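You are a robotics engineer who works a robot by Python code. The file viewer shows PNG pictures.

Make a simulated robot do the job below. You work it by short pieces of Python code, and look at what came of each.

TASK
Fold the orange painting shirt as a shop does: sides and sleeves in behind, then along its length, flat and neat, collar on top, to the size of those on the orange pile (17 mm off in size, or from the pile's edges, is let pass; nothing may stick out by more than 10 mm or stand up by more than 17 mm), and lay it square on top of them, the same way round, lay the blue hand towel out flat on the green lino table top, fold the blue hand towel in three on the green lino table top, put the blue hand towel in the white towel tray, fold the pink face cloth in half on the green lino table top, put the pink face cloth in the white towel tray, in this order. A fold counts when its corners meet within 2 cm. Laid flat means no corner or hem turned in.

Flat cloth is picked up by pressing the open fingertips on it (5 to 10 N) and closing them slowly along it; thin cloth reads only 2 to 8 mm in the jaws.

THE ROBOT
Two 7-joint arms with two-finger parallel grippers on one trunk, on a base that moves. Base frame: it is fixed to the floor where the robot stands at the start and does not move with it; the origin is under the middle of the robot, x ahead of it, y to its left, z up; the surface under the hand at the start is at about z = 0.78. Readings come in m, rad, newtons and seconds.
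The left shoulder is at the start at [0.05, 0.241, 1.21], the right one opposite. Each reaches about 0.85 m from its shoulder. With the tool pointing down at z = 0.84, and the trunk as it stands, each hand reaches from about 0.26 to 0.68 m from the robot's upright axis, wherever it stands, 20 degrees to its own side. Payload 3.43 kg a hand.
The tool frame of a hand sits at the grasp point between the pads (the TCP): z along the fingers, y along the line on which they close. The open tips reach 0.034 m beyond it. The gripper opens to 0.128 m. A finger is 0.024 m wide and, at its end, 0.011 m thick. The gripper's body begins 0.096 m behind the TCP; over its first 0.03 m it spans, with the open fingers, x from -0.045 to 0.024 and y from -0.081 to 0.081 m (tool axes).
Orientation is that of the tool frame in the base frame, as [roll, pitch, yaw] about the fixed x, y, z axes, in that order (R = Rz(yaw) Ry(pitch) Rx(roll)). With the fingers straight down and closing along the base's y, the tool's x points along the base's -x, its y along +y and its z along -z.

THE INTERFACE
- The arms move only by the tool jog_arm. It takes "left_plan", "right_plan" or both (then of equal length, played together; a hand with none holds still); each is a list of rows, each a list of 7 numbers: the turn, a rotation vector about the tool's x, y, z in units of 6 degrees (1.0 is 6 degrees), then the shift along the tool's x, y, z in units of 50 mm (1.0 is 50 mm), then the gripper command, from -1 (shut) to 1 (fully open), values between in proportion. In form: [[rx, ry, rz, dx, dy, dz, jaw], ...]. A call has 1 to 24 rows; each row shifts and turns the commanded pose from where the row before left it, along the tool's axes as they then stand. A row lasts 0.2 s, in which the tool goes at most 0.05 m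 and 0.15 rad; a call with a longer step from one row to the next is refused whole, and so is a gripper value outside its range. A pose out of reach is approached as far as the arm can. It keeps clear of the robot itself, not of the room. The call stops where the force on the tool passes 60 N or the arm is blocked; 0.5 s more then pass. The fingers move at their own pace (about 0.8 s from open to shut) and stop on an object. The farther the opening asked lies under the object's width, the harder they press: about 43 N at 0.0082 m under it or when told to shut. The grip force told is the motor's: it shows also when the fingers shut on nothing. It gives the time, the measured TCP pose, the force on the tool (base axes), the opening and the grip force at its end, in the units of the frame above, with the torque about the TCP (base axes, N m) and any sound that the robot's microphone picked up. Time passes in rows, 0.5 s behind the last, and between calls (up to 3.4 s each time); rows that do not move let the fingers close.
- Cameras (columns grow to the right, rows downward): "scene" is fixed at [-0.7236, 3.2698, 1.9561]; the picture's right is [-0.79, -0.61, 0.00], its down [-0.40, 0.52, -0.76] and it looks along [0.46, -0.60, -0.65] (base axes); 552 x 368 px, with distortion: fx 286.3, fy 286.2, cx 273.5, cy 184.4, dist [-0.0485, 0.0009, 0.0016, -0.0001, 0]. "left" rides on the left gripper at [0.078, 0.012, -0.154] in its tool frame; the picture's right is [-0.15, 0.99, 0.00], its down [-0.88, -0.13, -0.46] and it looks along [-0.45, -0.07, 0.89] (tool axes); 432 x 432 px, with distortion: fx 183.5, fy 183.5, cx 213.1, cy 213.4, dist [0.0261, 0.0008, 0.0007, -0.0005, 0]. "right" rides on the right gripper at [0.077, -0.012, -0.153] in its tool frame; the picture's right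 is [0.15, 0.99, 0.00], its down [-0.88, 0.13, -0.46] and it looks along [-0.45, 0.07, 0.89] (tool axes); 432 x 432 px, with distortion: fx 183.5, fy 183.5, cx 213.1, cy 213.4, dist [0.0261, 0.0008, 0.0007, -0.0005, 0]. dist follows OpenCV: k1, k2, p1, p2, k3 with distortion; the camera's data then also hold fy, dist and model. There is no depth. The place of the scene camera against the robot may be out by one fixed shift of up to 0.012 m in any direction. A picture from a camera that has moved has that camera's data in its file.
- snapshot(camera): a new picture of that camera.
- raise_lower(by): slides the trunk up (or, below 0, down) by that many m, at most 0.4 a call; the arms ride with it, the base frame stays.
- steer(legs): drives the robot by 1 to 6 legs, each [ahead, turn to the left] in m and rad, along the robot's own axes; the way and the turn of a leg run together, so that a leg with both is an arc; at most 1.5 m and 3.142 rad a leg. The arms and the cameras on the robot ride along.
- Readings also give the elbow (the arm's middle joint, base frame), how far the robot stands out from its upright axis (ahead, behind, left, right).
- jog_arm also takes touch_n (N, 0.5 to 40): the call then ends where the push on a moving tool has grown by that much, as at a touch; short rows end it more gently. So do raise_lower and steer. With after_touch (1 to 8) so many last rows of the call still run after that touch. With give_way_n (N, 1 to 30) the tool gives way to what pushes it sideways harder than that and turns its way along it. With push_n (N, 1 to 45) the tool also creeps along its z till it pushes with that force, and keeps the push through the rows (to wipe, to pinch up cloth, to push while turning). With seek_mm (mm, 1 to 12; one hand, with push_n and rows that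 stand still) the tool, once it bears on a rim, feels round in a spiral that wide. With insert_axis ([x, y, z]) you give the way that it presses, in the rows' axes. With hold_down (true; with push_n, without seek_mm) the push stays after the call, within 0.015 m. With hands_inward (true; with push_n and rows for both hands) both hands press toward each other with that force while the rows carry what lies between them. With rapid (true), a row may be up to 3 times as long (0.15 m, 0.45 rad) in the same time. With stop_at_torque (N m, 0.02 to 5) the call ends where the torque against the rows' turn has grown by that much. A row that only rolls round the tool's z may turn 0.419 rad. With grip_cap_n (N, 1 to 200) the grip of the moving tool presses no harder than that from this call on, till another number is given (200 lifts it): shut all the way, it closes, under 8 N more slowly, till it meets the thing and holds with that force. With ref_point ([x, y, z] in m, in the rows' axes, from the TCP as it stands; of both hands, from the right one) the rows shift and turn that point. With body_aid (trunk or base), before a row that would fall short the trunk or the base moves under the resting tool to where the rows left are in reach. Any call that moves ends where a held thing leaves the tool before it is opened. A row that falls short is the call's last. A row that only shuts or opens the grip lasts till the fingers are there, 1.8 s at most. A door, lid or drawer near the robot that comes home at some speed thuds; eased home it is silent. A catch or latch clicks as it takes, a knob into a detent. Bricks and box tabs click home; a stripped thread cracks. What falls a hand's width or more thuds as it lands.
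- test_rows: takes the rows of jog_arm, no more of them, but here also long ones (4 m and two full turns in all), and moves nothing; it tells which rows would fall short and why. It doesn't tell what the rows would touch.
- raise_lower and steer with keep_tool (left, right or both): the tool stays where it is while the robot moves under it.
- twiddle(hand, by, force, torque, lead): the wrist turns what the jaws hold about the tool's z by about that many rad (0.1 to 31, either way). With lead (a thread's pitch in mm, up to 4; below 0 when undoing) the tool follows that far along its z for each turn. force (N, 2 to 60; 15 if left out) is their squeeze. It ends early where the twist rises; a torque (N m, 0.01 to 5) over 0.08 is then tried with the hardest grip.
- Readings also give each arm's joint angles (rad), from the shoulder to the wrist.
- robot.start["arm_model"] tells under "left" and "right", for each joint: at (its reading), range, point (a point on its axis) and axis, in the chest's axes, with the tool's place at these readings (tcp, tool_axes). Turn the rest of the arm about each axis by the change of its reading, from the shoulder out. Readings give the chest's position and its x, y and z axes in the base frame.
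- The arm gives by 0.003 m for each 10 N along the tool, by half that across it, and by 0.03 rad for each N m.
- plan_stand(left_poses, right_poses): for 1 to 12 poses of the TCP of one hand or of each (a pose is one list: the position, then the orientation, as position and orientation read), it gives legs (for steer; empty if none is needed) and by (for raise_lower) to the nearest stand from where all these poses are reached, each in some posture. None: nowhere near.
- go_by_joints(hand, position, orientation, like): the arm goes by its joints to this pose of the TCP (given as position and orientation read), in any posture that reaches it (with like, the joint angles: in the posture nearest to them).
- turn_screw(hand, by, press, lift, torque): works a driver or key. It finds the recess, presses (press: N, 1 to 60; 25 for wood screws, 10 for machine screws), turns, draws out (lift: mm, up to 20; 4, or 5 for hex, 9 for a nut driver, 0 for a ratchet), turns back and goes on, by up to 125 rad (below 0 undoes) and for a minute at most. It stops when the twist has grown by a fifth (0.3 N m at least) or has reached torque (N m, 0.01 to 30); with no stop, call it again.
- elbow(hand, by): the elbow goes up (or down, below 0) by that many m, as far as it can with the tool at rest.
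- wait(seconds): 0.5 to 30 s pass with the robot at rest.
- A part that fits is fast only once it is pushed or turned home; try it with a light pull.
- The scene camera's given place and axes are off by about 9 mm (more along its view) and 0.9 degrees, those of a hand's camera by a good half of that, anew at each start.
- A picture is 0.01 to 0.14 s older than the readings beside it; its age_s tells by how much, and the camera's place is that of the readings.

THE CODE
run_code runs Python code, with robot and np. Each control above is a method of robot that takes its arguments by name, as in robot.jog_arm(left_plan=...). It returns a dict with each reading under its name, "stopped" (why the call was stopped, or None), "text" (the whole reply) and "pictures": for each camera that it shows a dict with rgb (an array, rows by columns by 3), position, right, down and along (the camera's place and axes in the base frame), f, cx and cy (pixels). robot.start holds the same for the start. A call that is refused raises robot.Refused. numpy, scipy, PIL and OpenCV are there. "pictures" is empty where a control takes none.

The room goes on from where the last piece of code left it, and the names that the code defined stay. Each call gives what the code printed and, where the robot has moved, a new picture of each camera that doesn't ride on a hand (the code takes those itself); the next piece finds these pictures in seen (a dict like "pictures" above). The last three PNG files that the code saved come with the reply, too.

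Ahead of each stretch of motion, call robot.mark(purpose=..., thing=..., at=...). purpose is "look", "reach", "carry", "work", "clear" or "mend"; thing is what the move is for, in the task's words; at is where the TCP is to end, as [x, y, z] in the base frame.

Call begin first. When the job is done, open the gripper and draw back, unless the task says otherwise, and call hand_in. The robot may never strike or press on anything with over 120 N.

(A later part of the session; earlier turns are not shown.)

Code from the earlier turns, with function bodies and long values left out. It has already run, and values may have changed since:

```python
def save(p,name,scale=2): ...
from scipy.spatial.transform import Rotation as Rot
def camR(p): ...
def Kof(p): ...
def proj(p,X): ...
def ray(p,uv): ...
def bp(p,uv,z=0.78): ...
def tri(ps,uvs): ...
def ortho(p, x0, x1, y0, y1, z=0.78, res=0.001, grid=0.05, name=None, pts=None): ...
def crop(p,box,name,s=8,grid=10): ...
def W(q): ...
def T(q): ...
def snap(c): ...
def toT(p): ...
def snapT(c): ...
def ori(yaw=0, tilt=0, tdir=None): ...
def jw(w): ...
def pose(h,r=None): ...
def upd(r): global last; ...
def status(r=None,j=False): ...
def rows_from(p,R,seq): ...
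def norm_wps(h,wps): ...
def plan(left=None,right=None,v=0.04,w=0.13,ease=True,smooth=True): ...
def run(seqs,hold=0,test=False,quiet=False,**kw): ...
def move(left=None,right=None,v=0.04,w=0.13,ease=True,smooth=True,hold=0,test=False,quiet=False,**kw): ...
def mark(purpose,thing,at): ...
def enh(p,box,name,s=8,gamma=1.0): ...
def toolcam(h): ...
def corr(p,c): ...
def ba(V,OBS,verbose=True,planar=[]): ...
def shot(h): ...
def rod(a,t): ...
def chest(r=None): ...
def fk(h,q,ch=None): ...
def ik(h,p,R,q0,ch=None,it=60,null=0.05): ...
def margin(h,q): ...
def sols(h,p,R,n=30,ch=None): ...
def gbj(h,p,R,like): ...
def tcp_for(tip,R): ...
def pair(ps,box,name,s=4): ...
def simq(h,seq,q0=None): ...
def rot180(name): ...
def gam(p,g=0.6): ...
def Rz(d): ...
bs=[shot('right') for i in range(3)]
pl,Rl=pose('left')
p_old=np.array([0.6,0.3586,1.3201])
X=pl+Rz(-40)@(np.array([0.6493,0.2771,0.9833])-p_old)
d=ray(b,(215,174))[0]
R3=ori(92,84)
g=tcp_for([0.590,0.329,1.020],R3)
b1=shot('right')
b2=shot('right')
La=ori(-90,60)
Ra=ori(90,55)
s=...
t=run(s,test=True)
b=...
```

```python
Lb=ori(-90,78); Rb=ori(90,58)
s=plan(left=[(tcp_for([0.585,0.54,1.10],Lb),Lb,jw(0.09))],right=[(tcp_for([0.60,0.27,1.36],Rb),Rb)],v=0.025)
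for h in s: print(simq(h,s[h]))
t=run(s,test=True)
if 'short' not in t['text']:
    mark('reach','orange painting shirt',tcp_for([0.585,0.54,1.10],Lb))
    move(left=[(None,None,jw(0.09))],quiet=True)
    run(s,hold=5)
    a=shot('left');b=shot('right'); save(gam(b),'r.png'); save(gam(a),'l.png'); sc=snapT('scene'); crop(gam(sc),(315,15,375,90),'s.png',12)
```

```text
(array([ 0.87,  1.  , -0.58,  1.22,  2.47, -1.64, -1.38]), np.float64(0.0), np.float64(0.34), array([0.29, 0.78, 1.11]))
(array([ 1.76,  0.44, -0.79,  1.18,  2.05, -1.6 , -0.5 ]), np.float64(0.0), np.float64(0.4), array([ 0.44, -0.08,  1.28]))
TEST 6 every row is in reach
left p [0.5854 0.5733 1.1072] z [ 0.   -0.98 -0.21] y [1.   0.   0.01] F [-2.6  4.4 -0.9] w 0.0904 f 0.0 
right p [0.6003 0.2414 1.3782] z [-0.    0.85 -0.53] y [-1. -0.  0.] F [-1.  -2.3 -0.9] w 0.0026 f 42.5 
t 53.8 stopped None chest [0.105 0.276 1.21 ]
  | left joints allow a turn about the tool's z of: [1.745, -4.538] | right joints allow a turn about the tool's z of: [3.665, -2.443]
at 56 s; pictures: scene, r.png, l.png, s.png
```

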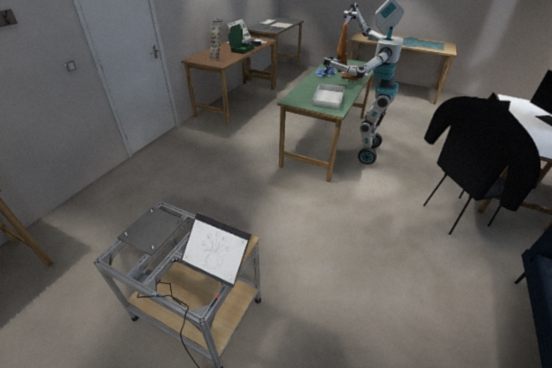

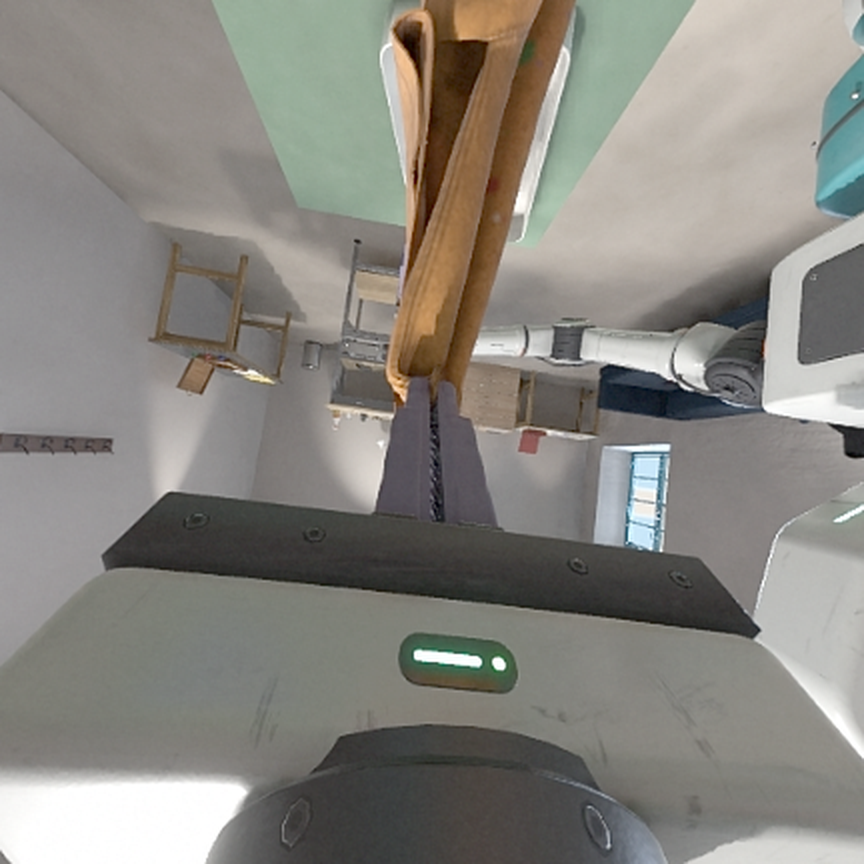

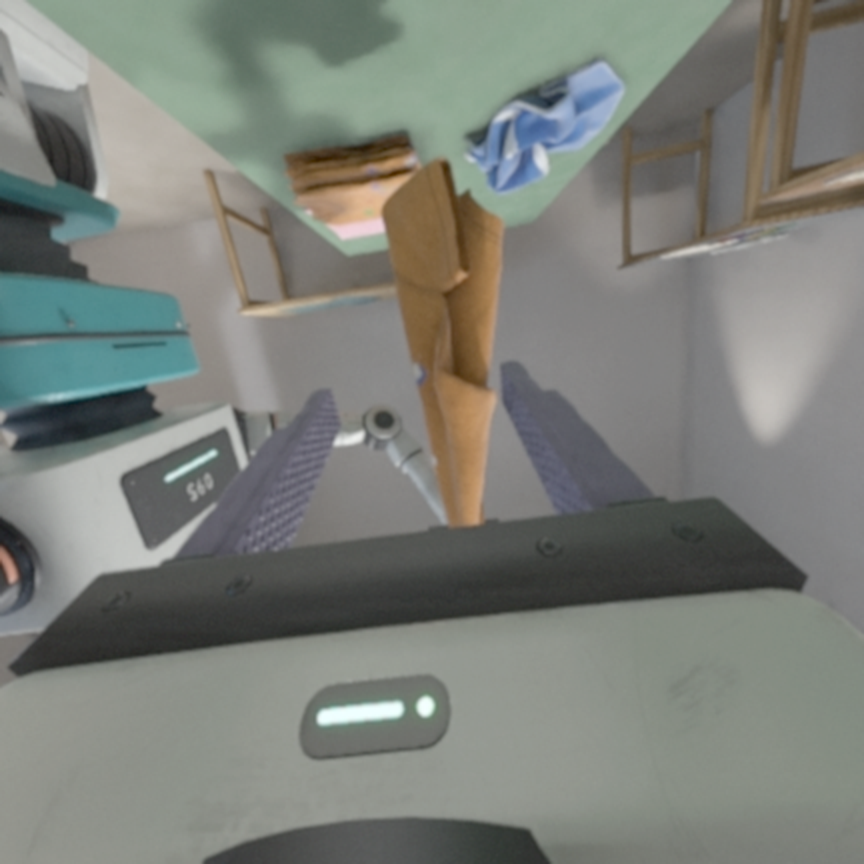

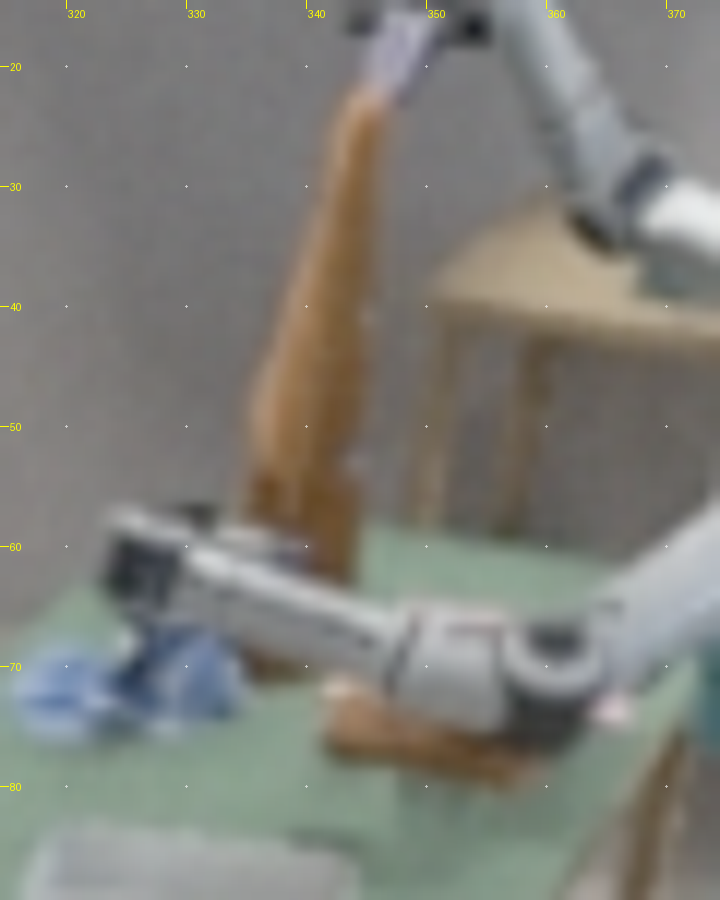

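```python
a=shot('left');b=shot('right')
enh(gam(a),(175,70,270,270),'l.png',6)
enh(gam(b),(180,0,300,210),'r.png',6)
print(tri([a,b],[(247,197),(198,12)]))
```

```text
(array([0.65614248, 0.25984378, 1.16103837]), [3.8518933611171713, 9.01499814438881])
at 60 s; pictures: l.png, r.png
```

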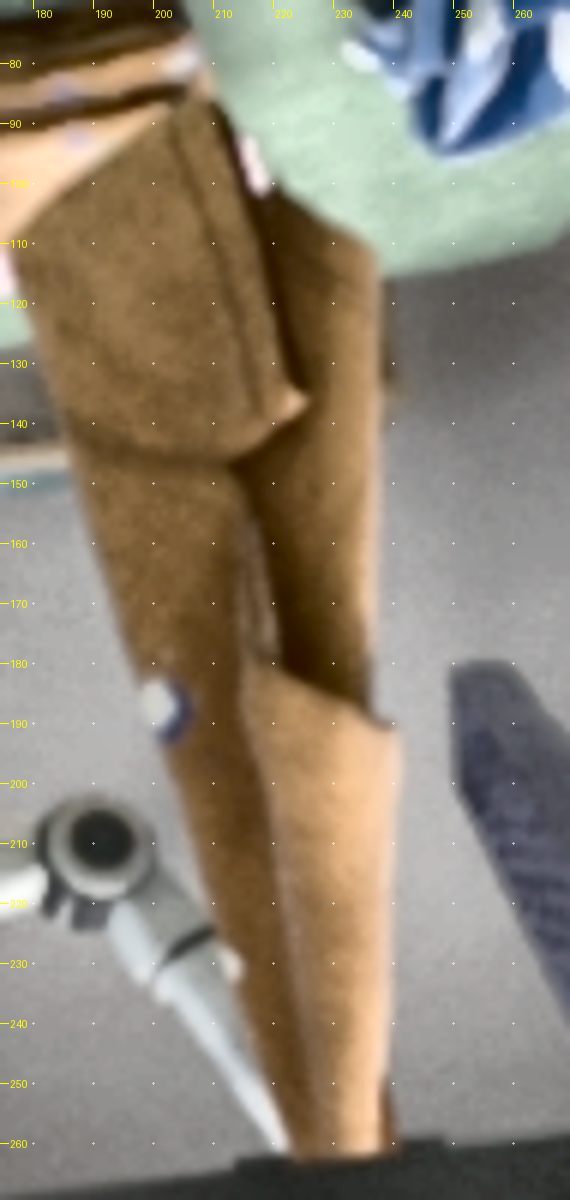

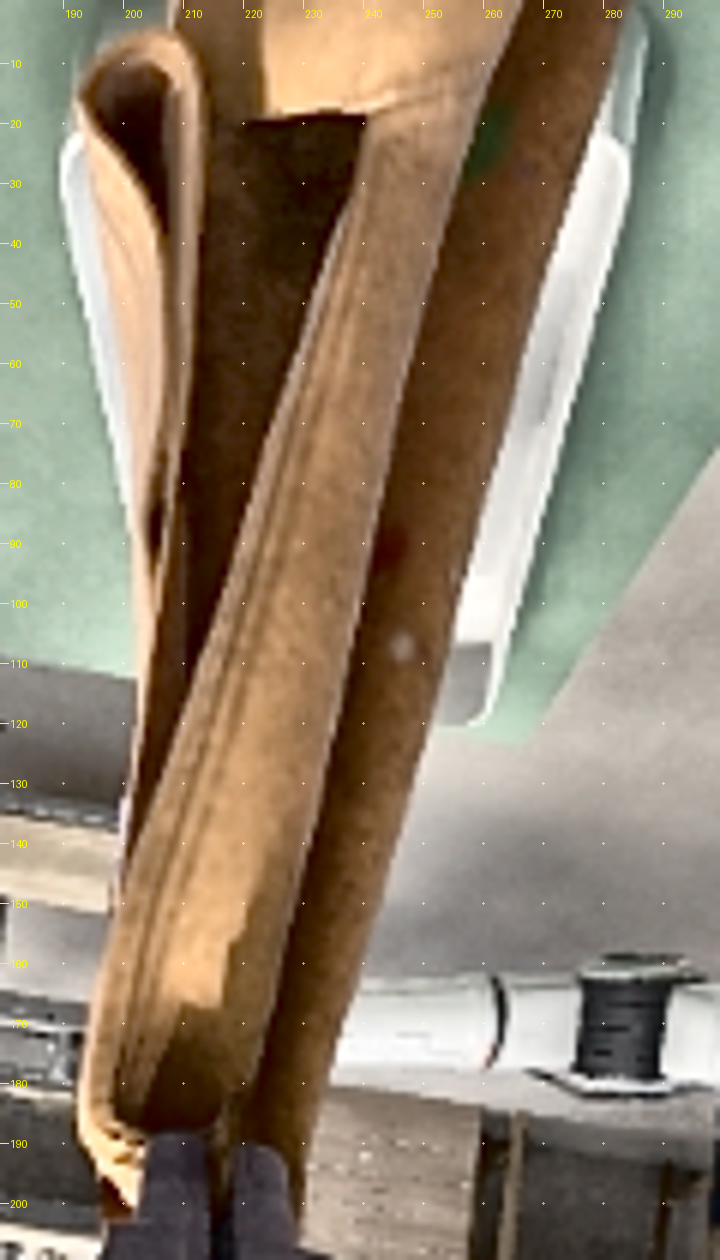

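```python
A=[];B=[]
for i in range(4):
    A.append(shot('left'));B.append(shot('right'))
pair([gam(x) for x in A],(175,70,270,270),'l.png',4)
pair([gam(x) for x in B],(180,0,290,210),'r.png',3)
a,b=A[-1],B[-1]
```

```text
at 60 s; pictures: l.png, r.png
```

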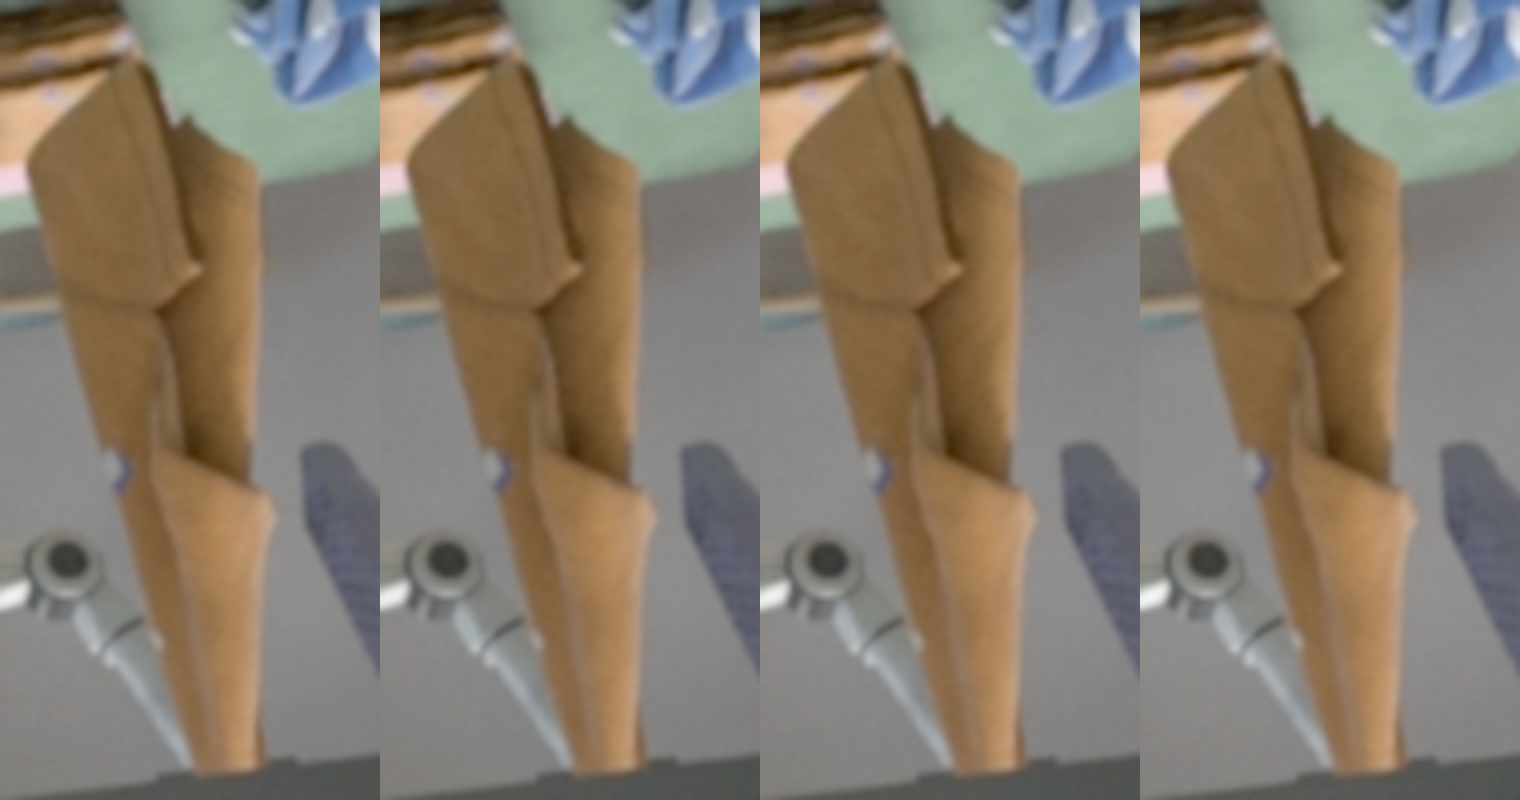

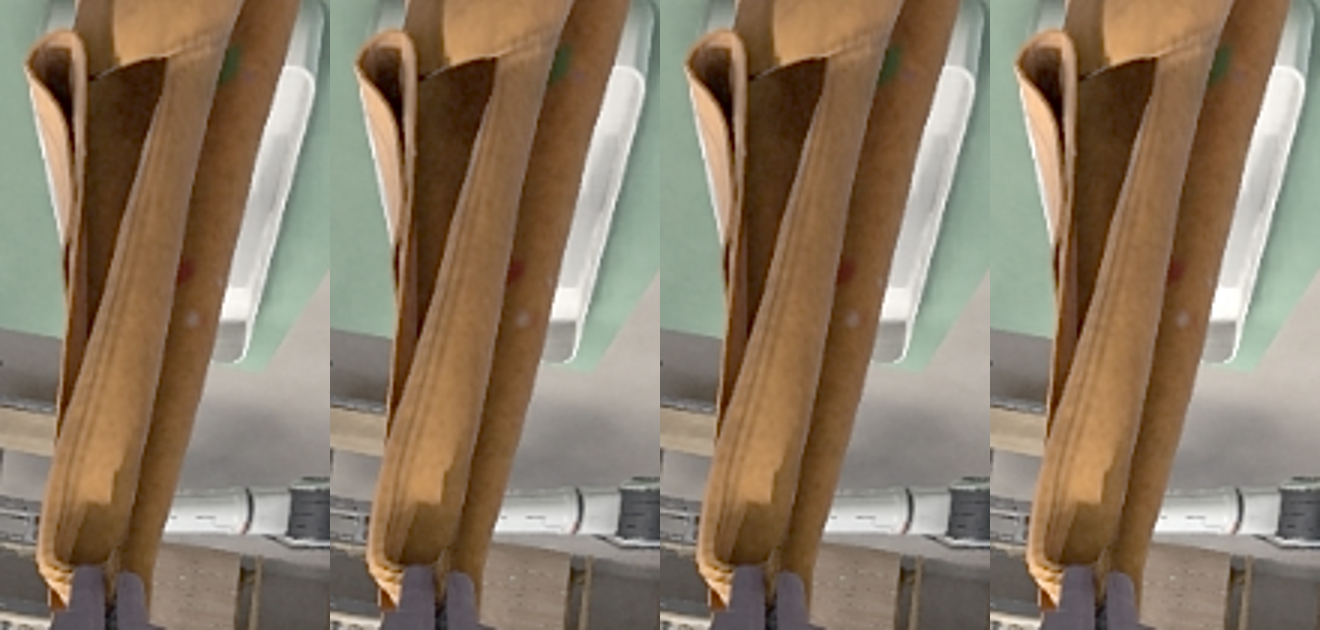

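```python
for uv in [(200,11),(189,21),(208,25)]:
    d=ray(b,uv)[0]
    for t in [0.28,0.31,0.34,0.37,0.40]:
        X=b['position']+t*d; print(uv,X.round(3),proj(a,X).round(0), np.linalg.norm(X-[0.6,0.27,1.36]).round(3))
enh(gam(a),(195,165,260,230),'l.png',12)
```

```text
(200, 11) [0.642 0.24  1.179] [[238. 202.]] 0.188
(200, 11) [0.645 0.258 1.156] [[239. 195.]] 0.209
(200, 11) [0.648 0.277 1.133] [[240. 187.]] 0.232
(200, 11) [0.651 0.296 1.11 ] [[241. 178.]] 0.257
(200, 11) [0.654 0.315 1.087] [[242. 168.]] 0.282
(189, 21) [0.652 0.245 1.185] [[242. 204.]] 0.184
(189, 21) [0.656 0.265 1.163] [[244. 197.]] 0.205
(189, 21) [0.661 0.284 1.141] [[245. 190.]] 0.228
(189, 21) [0.665 0.304 1.118] [[247. 181.]] 0.253
(189, 21) [0.669 0.323 1.096] [[250. 171.]] 0.278
(208, 25) [0.633 0.246 1.184] [[235. 205.]] 0.181
(208, 25) [0.635 0.266 1.161] [[235. 198.]] 0.202
(208, 25) [0.637 0.285 1.138] [[236. 190.]] 0.225
(208, 25) [0.639 0.305 1.116] [[236. 182.]] 0.25
(208, 25) [0.641 0.325 1.093] [[237. 172.]] 0.275
at 60 s; pictures: l.png
```

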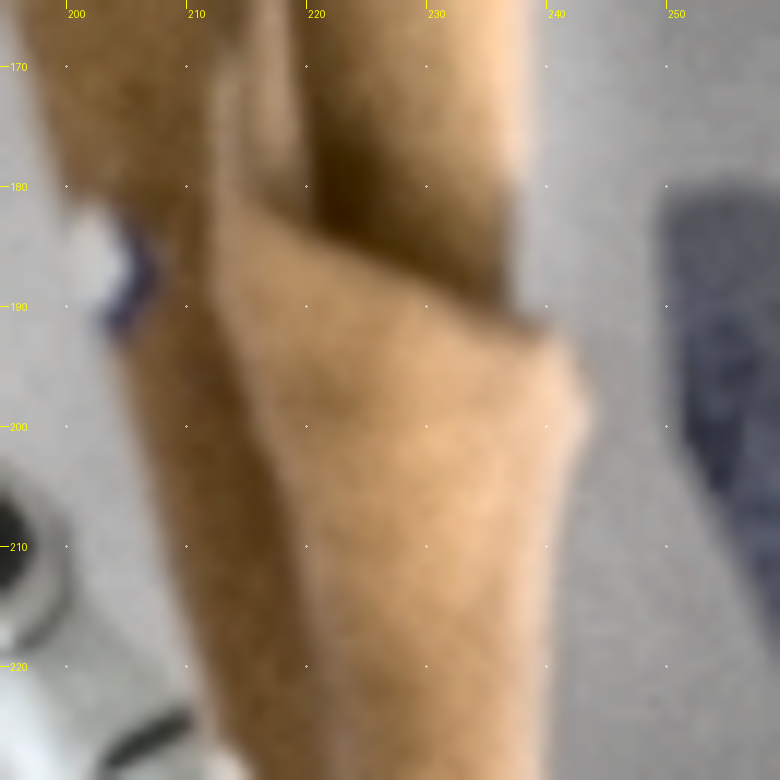

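```python
for tip,Rr in [([0.56,0.22,1.25],ori(90,0)),([0.56,0.2,1.25],ori(90,-20)),([0.58,0.2,1.25],ori(90,20,0)),([0.58,0.18,1.24],Rot.from_euler('y',-20,degrees=True).as_matrix()@ori(90,-20)),([0.55,0.18,1.2],ori(90,-25))]:
    s=plan(right=[(tcp_for(tip,Rr),Rr)],v=0.03)
    print(tip,simq('right',s['right'])); run(s,test=True)
```

```text
[0.56, 0.22, 1.25] (array([ 2.21,  0.22, -1.54,  1.12,  2.09, -1.97, -0.53]), np.float64(0.0), np.float64(0.03), array([ 0.41, -0.01,  1.39]))
TEST 9 every row is in reach
[0.56, 0.2, 1.25] (array([ 2.41, -0.03, -2.  ,  0.97,  2.26, -2.01, -0.73]), np.float64(0.0043), np.float64(0.0), array([0.37, 0.07, 1.44]))
TEST 12 every row is in reach
[0.58, 0.2, 1.25] (array([ 2.25,  0.4 , -1.5 ,  1.52,  1.86, -1.79, -0.39]), np.float64(0.0), np.float64(0.21), array([ 0.39, -0.06,  1.39]))
TEST 10 every row is in reach
[0.58, 0.18, 1.24] (array([ 2.39,  0.19, -1.77,  1.42,  1.9 , -1.88, -0.4 ]), np.float64(0.0), np.float64(0.12), array([ 0.38, -0.  ,  1.43]))
TEST 12 every row is in reach
[0.55, 0.18, 1.2] (array([ 2.32,  0.07, -1.9 ,  1.22,  2.13, -2.  , -0.56]), np.float64(0.0), np.float64(0.01), array([0.39, 0.04, 1.42]))
TEST 13 every row is in reach
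at 60 s; pictures: scene
```

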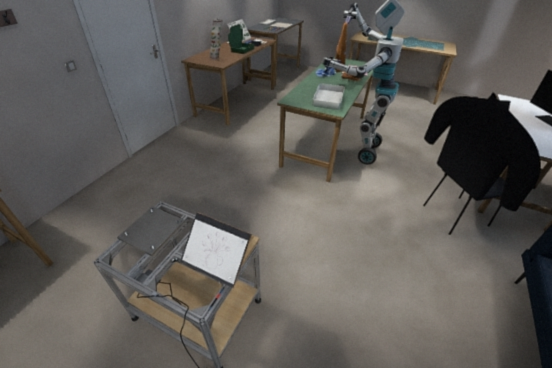

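```python
Rc=ori(130,-12)
Lc=ori(-95,72)
s=plan(right=[(tcp_for([0.53,0.22,1.275],Rc),Rc)],left=[(tcp_for([0.575,0.46,1.09],Lc),Lc)],v=0.03,w=0.12)
for h in s: print(simq(h,s[h]))
t=run(s,test=True)
if 'short' not in t['text']:
    mark('work','orange painting shirt',tcp_for([0.53,0.22,1.275],Rc))
    run(s,hold=5)
    a=shot('left');b=shot('right'); save(gam(b),'r.png'); save(gam(a),'l.png'); sc=snapT('scene'); crop(gam(sc),(315,15,375,90),'s.png',12)
```

```text
(array([ 0.85,  0.87, -0.53,  1.41,  2.28, -1.58, -1.23]), np.float64(0.0), np.float64(0.38), array([0.31, 0.75, 1.09]))
(array([ 2.39,  0.17, -1.65,  1.23,  2.13, -1.97, -1.16]), np.float64(0.0), np.float64(0.02), array([0.37, 0.01, 1.43]))
TEST 13 every row is in reach
left p [0.5781 0.4916 1.1008] z [-0.09 -0.95 -0.3 ] y [ 1.  -0.1 -0. ] F [-4.3  3.5 -0.2] w 0.0904 f 0.0 
right p [0.5253 0.2252 1.308 ] z [ 0.13 -0.16 -0.98] y [-0.77 -0.64 -0.  ] F [2.3 0.9 2.7] w 0.0026 f 42.7 
t 64.1 stopped None chest [0.105 0.276 1.21 ]
  | left joints allow a turn about the tool's z of: [1.92, -4.538] | right joints allow a turn about the tool's z of: [4.538, -1.745]
at 65 s; pictures: scene, r.png, l.png, s.png
```

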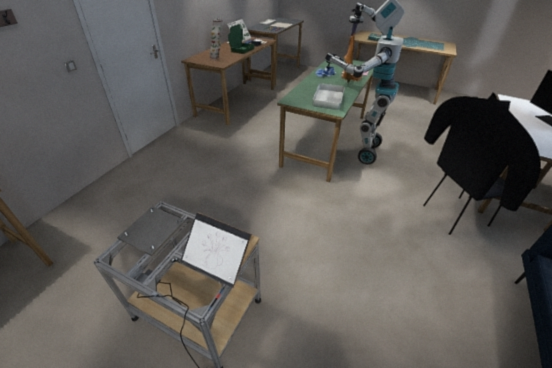

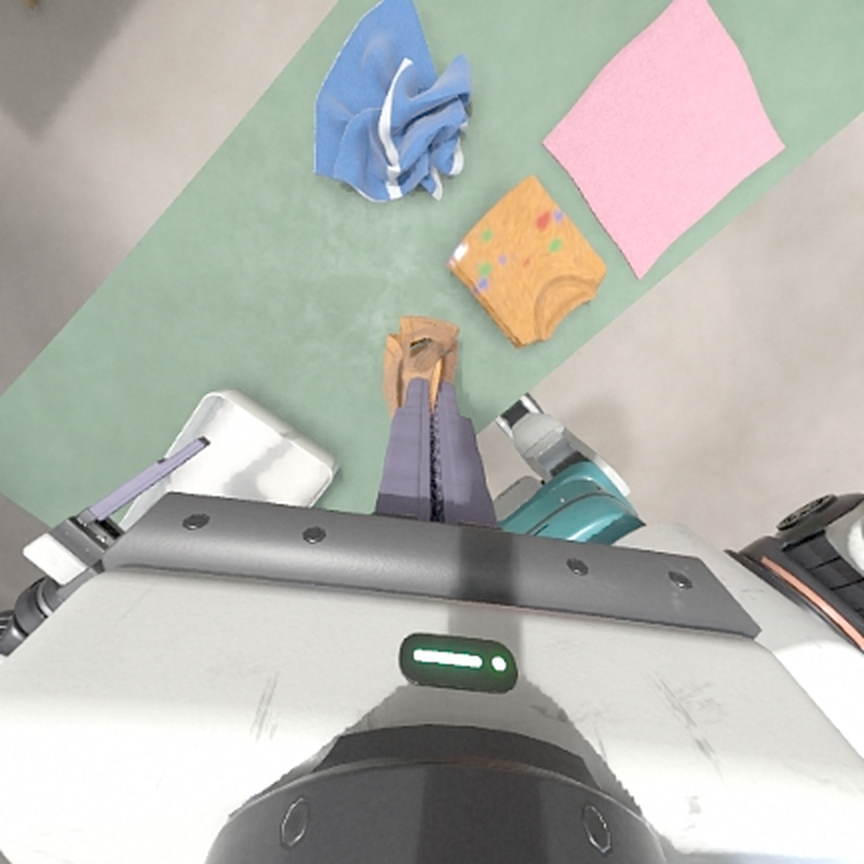

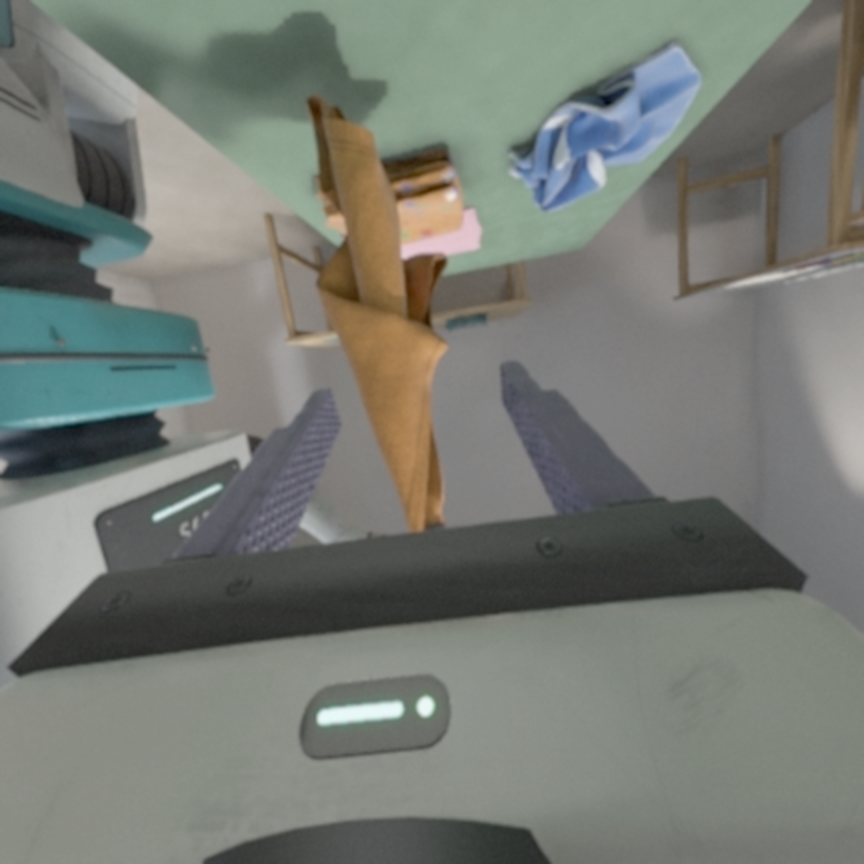

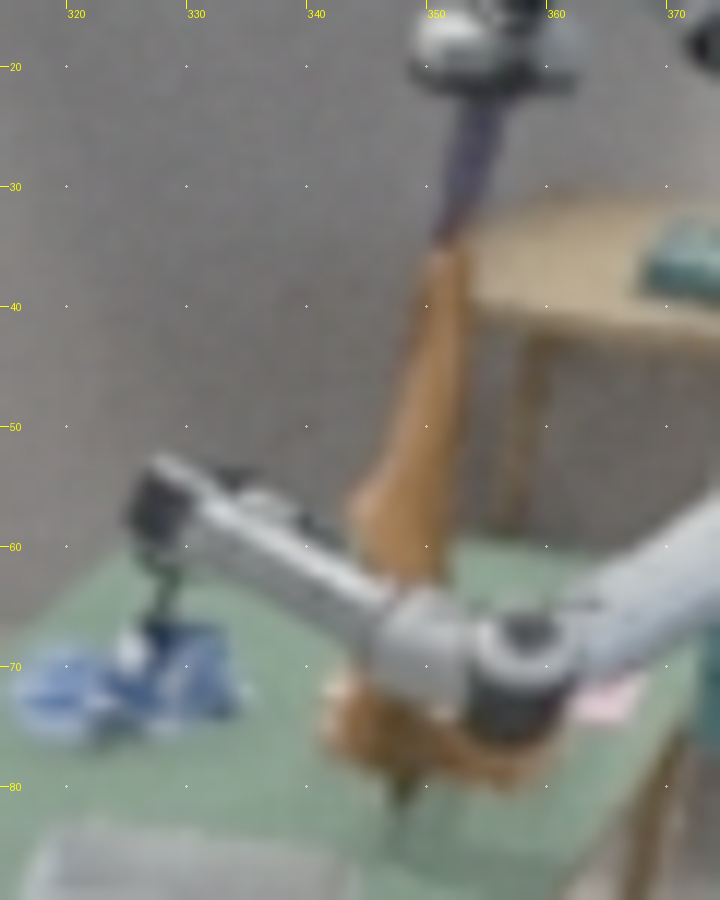

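```python
Rd=ori(205,8,-30)
Ld=ori(-100,74)
s=plan(right=[(tcp_for([0.53,0.235,1.29],Rd),Rd)],left=[(tcp_for([0.565,0.42,1.09],Ld),Ld)],v=0.03,w=0.13)
for h in s: print(simq(h,s[h]))
t=run(s,test=True)
if 'short' not in t['text']:
    mark('work','orange painting shirt',tcp_for([0.53,0.235,1.29],Rd))
    run(s,hold=6)
    a=shot('left');b=shot('right'); save(gam(b),'r.png'); save(gam(a),'l.png'); sc=snapT('scene'); crop(gam(sc),(315,15,375,90),'s.png',12)
```

```text
(array([ 0.88,  0.8 , -0.6 ,  1.42,  2.3 , -1.56, -1.24]), np.float64(0.0), np.float64(0.44), array([0.33, 0.74, 1.08]))
(array([ 2.39,  0.17, -1.61,  1.17,  2.16, -1.96, -2.48]), np.float64(0.0), np.float64(0.05), array([0.37, 0.01, 1.43]))
TEST 12 every row is in reach
left p [0.5704 0.4531 1.0999] z [-0.16 -0.95 -0.28] y [ 0.99 -0.17  0.  ] F [-3.6  3.2  0.3] w 0.0904 f 0.1 
right p [0.526  0.2379 1.3233] z [ 0.12 -0.07 -0.99] y [ 0.41 -0.9   0.12] F [1.4 0.3 2. ] w 0.0026 f 43.2 
t 68.9 stopped None chest [0.105 0.276 1.21 ]
  | left joints allow a turn about the tool's z of: [1.92, -4.538] | right joints allow a turn about the tool's z of: [5.76, -0.524]
at 69 s; pictures: scene, r.png, l.png, s.png
```

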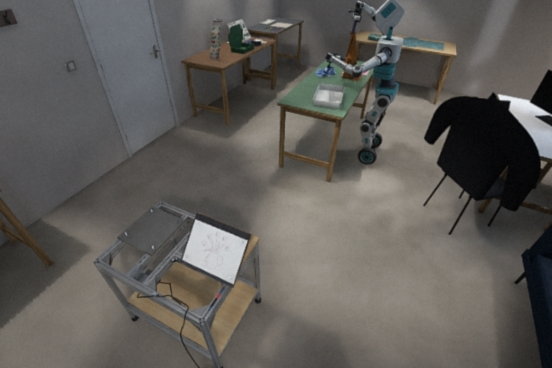

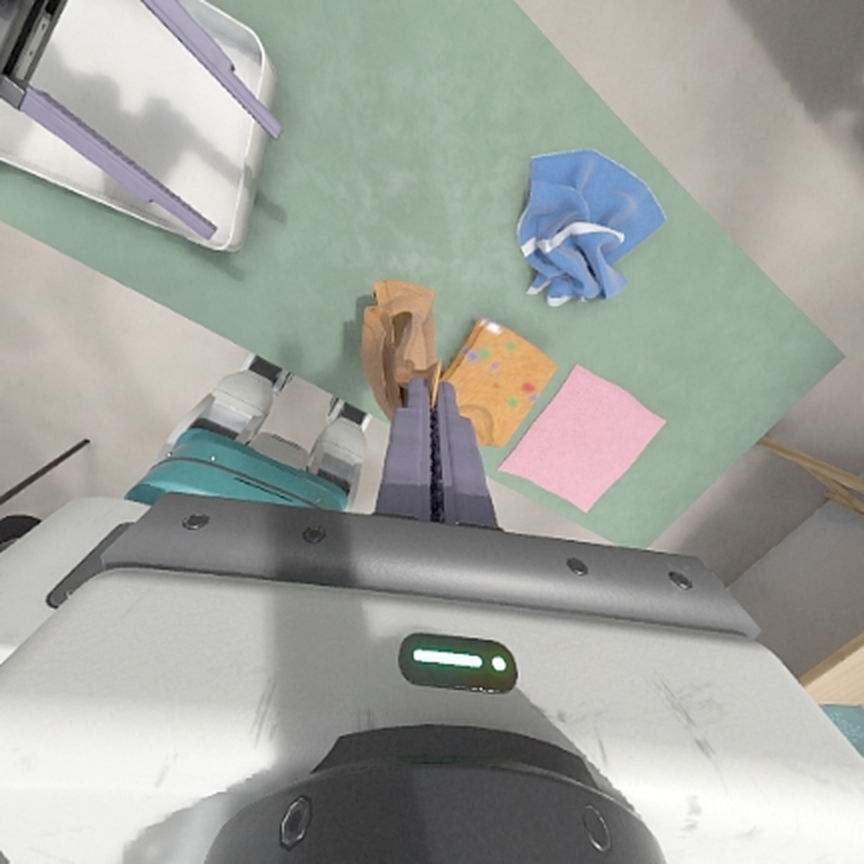

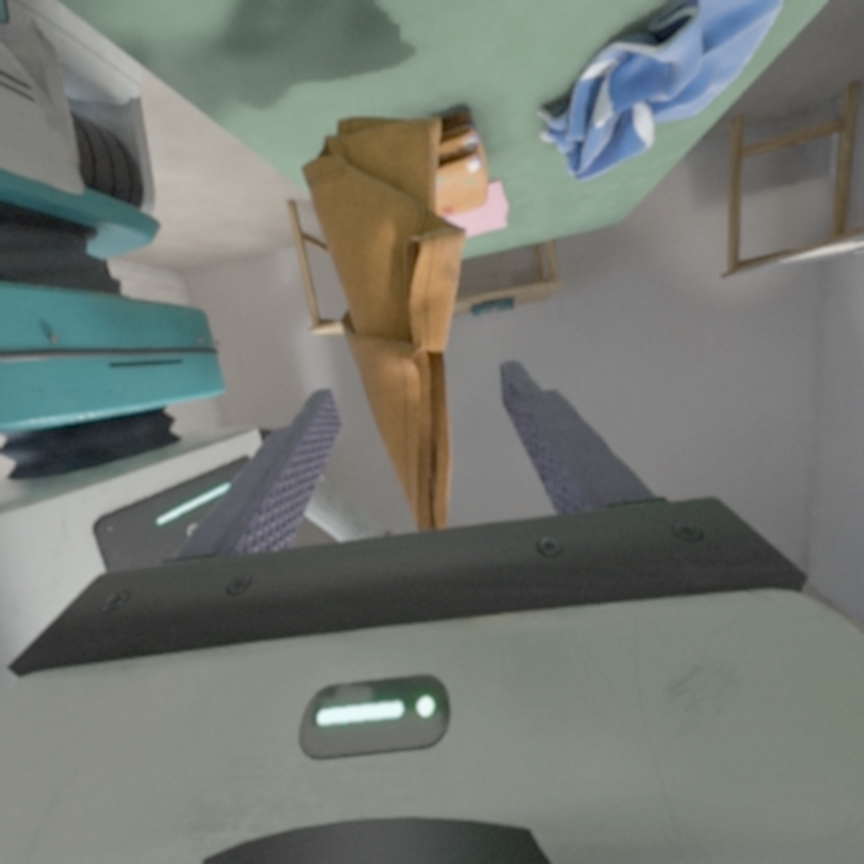

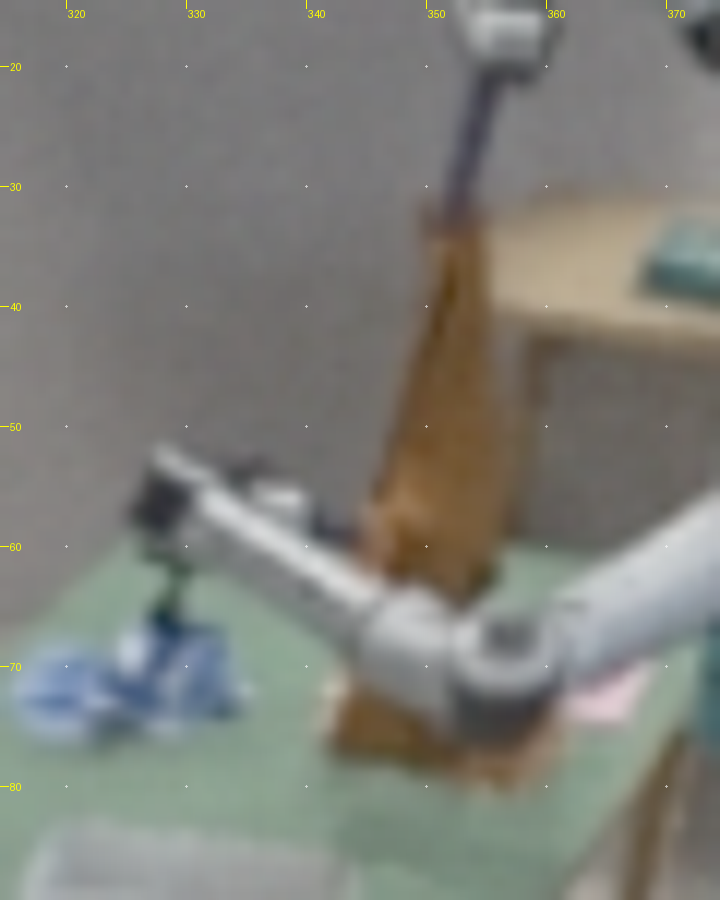

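```python
a=shot('left');b=shot('right')
enh(gam(a),(145,50,255,270),'l.png',5)
enh(gam(b),(170,130,235,215),'r.png',12)
for uv in [(210,174),(221,175)]:
    d=ray(a,uv)[0]
    for t in [0.28,0.30,0.32,0.34,0.36]:
        X=a['position']+t*d; print(uv,X.round(3),proj(b,X).round(0), np.linalg.norm(X-[0.53,0.235,1.29]).round(3))
```

```text
(210, 174) [0.553 0.342 1.065] [[162. 126.]] 0.25
(210, 174) [0.549 0.323 1.064] [[170. 134.]] 0.243
(210, 174) [0.545 0.303 1.064] [[178. 141.]] 0.236
(210, 174) [0.54  0.284 1.064] [[185. 149.]] 0.232
(210, 174) [0.536 0.264 1.063] [[192. 155.]] 0.229
(221, 175) [0.569 0.339 1.069] [[167. 120.]] 0.248
(221, 175) [0.566 0.32  1.069] [[175. 127.]] 0.24
(221, 175) [0.563 0.3   1.069] [[183. 135.]] 0.233
(221, 175) [0.559 0.28  1.068] [[191. 142.]] 0.228
(221, 175) [0.556 0.26  1.068] [[198. 148.]] 0.225
at 69 s; pictures: l.png, r.png
```

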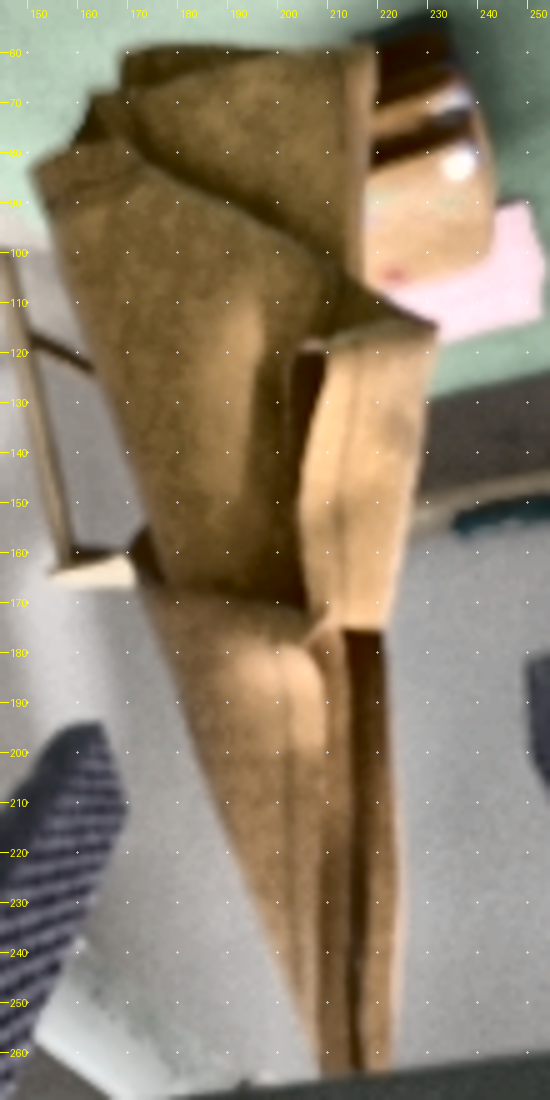

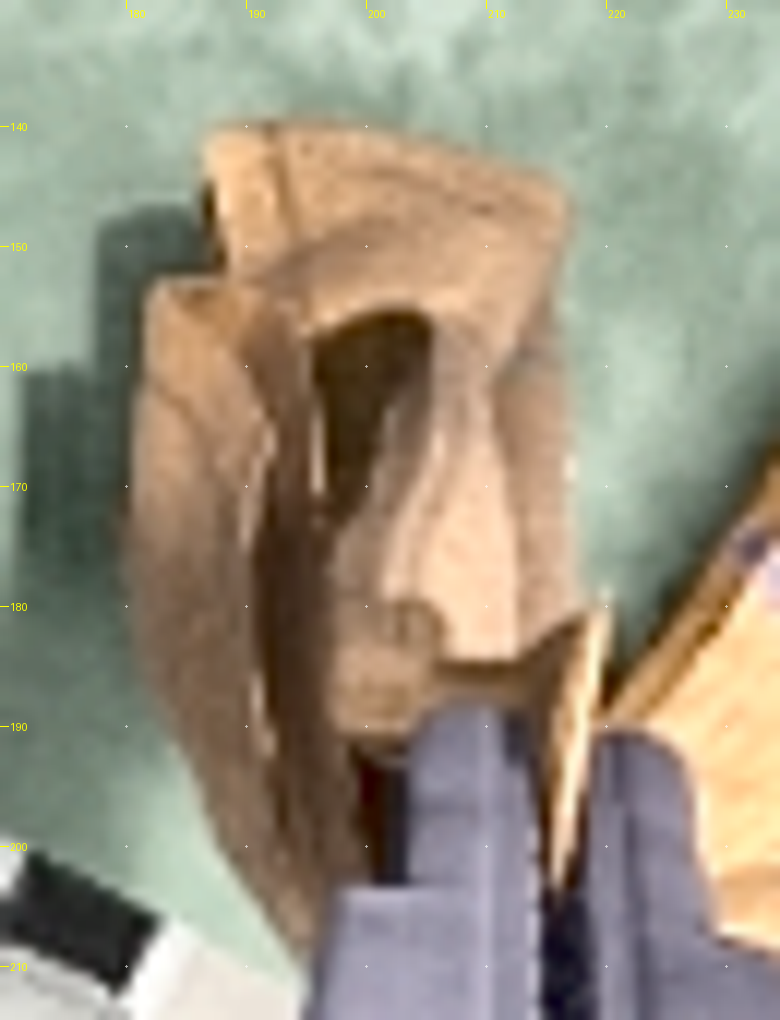

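```python
ortho(gam(b),0.42,0.64,0.16,0.38,z=1.07,res=0.0003,grid=0.02,name='r.png')
print(tri([a,b],[(203,179),(183,153.5)]))
print(tri([a,b],[(210,174),(190,153.5)]))
print(tri([a,b],[(213,175),(196,157)]))
for yaw,tilt in [(-125,70),(-135,65),(-145,60)]:
    Le=ori(yaw,tilt)
    s=plan(left=[(tcp_for([0.52,0.262,1.082],Le)-0.06*Le[:,2],Le),(tcp_for([0.52,0.262,1.082],Le),Le)])
    print(simq('left',s['left'])); run(s,test=True)
```

```text
(array([0.52807467, 0.28247295, 1.07030451]), [1.2513554985507864, 1.0824491501583373])
(array([0.53759112, 0.26906539, 1.06335252]), [0.15249984559069582, 0.13934950480856648])
(array([0.53937176, 0.25438438, 1.06591149]), [0.22088645775560176, 0.1966729343147114])
(array([ 1.16,  0.39, -0.94,  1.24,  2.27, -1.65, -1.3 ]), np.float64(0.0), np.float64(0.2), array([0.42, 0.63, 1.1 ]))
TEST 6 every row is in reach
(array([ 1.3 ,  0.28, -1.07,  1.04,  2.29, -1.81, -1.44]), np.float64(0.0), np.float64(0.02), array([0.44, 0.59, 1.14]))
TEST 8 every row is in reach
(array([ 1.49,  0.16, -1.33,  0.82,  2.4 , -1.92, -1.64]), np.float64(0.072), np.float64(0.0), array([0.46, 0.55, 1.19]))
TEST 9 left hand would fall short: row 7 (row 7: joint 6 at its end (1 is at the shoulder); short by 0.016 m and 0.087 rad; another posture of the arm reaches the last pose; with body_aid the robot looks for a place from which the rows are in reach)
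at 69 s; pictures: scene, r.png
```

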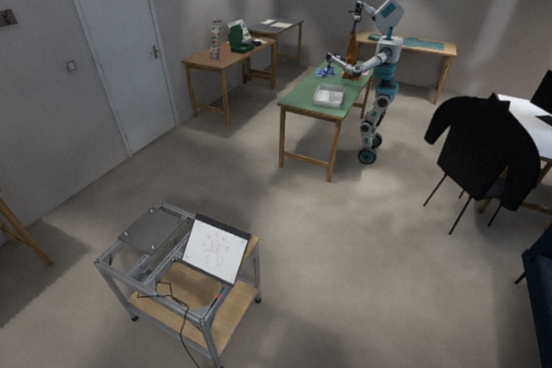

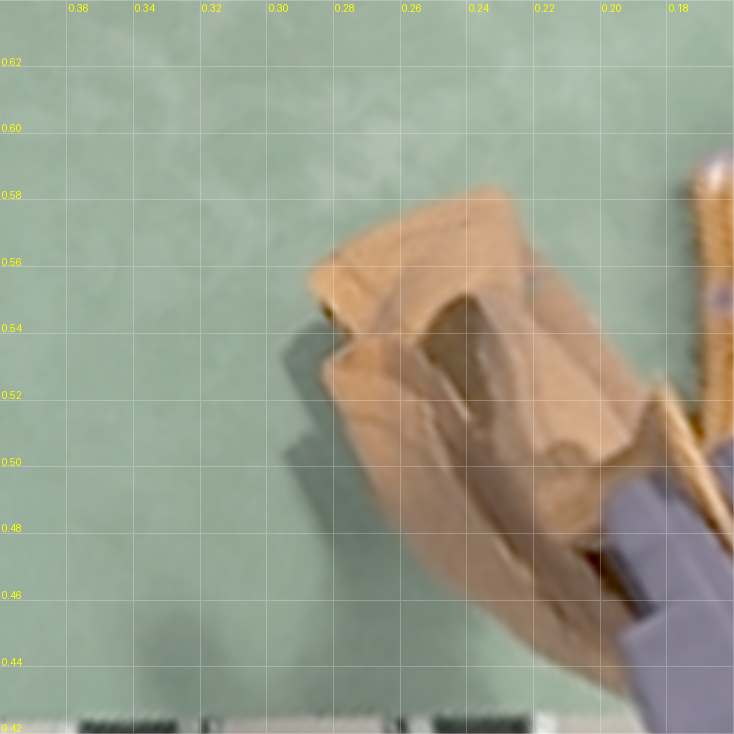

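```python
Re=ori(228,8,-10)
Le=ori(-127,72)
tip=np.array([0.505,0.252,1.083])
s=plan(right=[(tcp_for([0.53,0.235,1.29],Re),Re)],left=[(tcp_for(tip,Le)-0.065*Le[:,2],Le,jw(0.05))],v=0.025,w=0.08)
for h in s: print(simq(h,s[h]))
t=run(s,test=True)
if 'short' not in t['text']:
    mark('reach','orange painting shirt',tcp_for(tip,Le))
    run(s,hold=8)
    a=shot('left');b=shot('right'); enh(gam(a),(140,60,280,270),'l.png',5); ortho(gam(b),0.40,0.64,0.14,0.38,z=1.07,res=0.0003,grid=0.02,name='r.png')
```

```text
(array([ 1.22,  0.38, -0.91,  1.05,  2.31, -1.81, -1.37]), np.float64(0.0), np.float64(0.19), array([0.43, 0.62, 1.12]))
(array([ 2.36,  0.21, -1.55,  1.22,  2.12, -1.94, -2.85]), np.float64(0.0), np.float64(0.06), array([ 0.38, -0.  ,  1.43]))
TEST 7 every row is in reach
left p [0.5613 0.3267 1.1134] z [-0.58 -0.76 -0.31] y [ 0.8  -0.61  0.  ] F [-1.7  3.3  2.6] w 0.0504 f 0.1 
right p [0.5248 0.2356 1.3235] z [ 0.14 -0.03 -0.99] y [ 0.73 -0.67  0.12] F [1.7 1.  1.6] w 0.0026 f 42.9 
t 72.2 stopped None chest [0.105 0.276 1.21 ]
  | left joints allow a turn about the tool's z of: [1.745, -4.538] | right joints allow a turn about the tool's z of: [6.283, -0.175]
at 72 s; pictures: scene, l.png, r.png
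```

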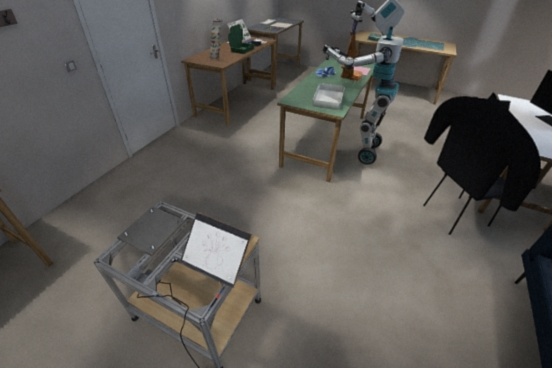

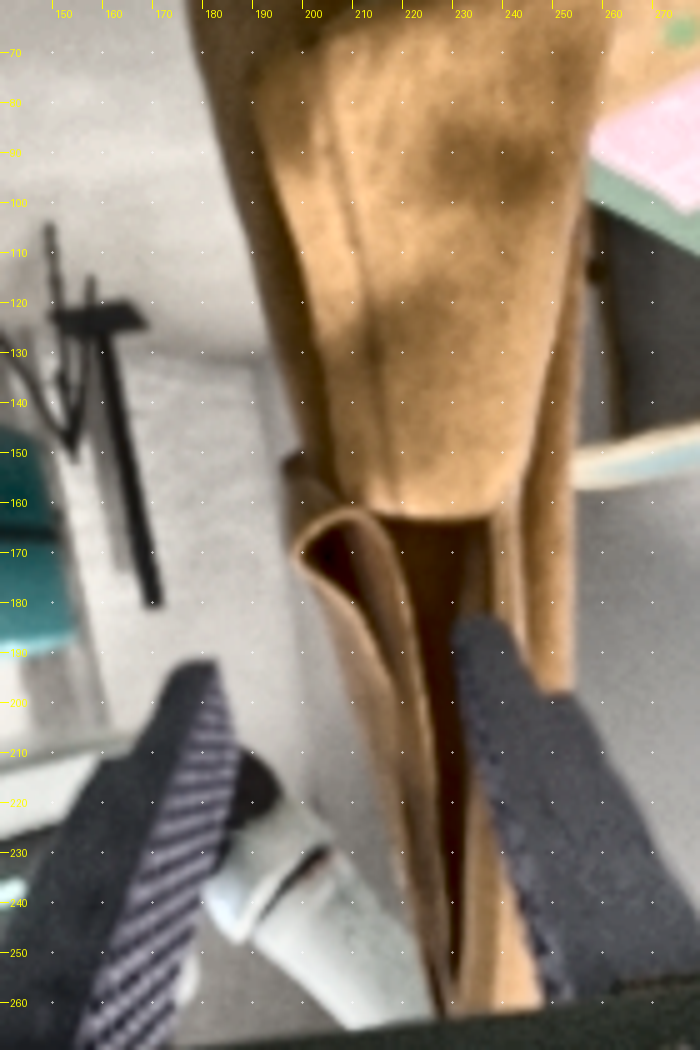

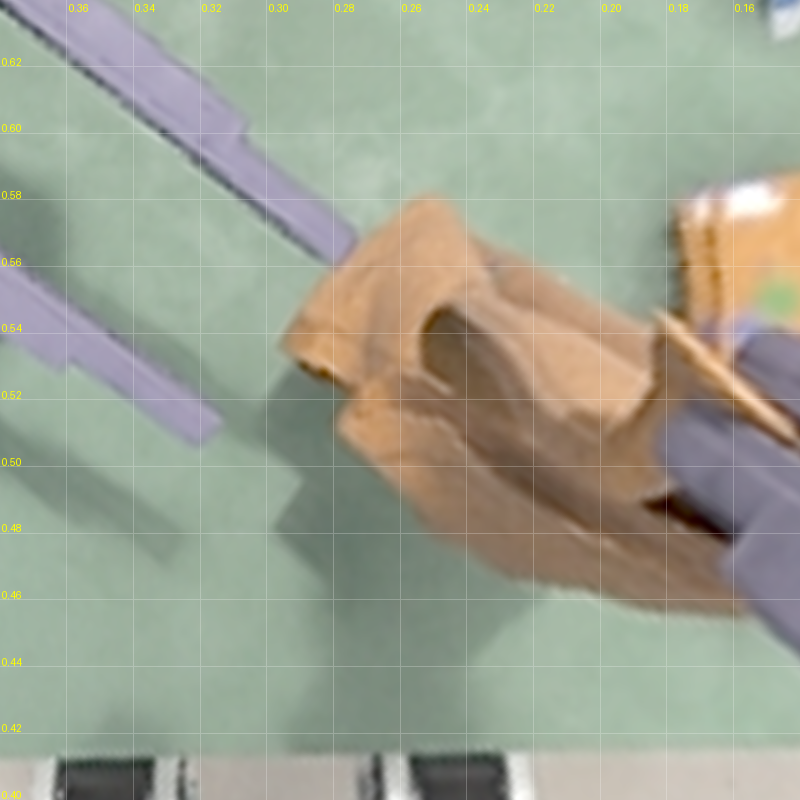

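```python
ub=proj(b,[0.512,0.279,1.07])[0]
X,e=tri([a,b],[(198.5,170.5),ub]); print(X,e)
ub=proj(b,[0.526,0.266,1.07])[0]
X2,e=tri([a,b],[(212,162),ub]); print(X2,e)
cc=(X+X2)/2
hz=Le[:,2].copy(); hz[2]=0; hz/=np.linalg.norm(hz)
tip=cc+0.025*hz+np.array([0,0,0.014]); print(tip)
g=tcp_for(tip,Le)
mark('reach','orange painting shirt',g)
move(left=[(g-0.035*Le[:,2],Le,jw(0.042)),(g,Le)],v=0.02,quiet=True)
a1=shot('left')
enh(gam(a1),(140,100,280,270),'l.png',5); b=shot('right'); ortho(gam(b),0.40,0.64,0.14,0.38,z=1.07,res=0.0003,grid=0.02,name='r.png')
```

```text
[0.5120316  0.27912245 1.07087075] [0.09256319661917653, 0.033814818595034275]
[0.52526346 0.2656067  1.06298769] [0.4664922897326805, 0.2477400709491312]
[0.50360215 0.25239869 1.08092922]
at 75 s; pictures: scene, l.png, r.png
```

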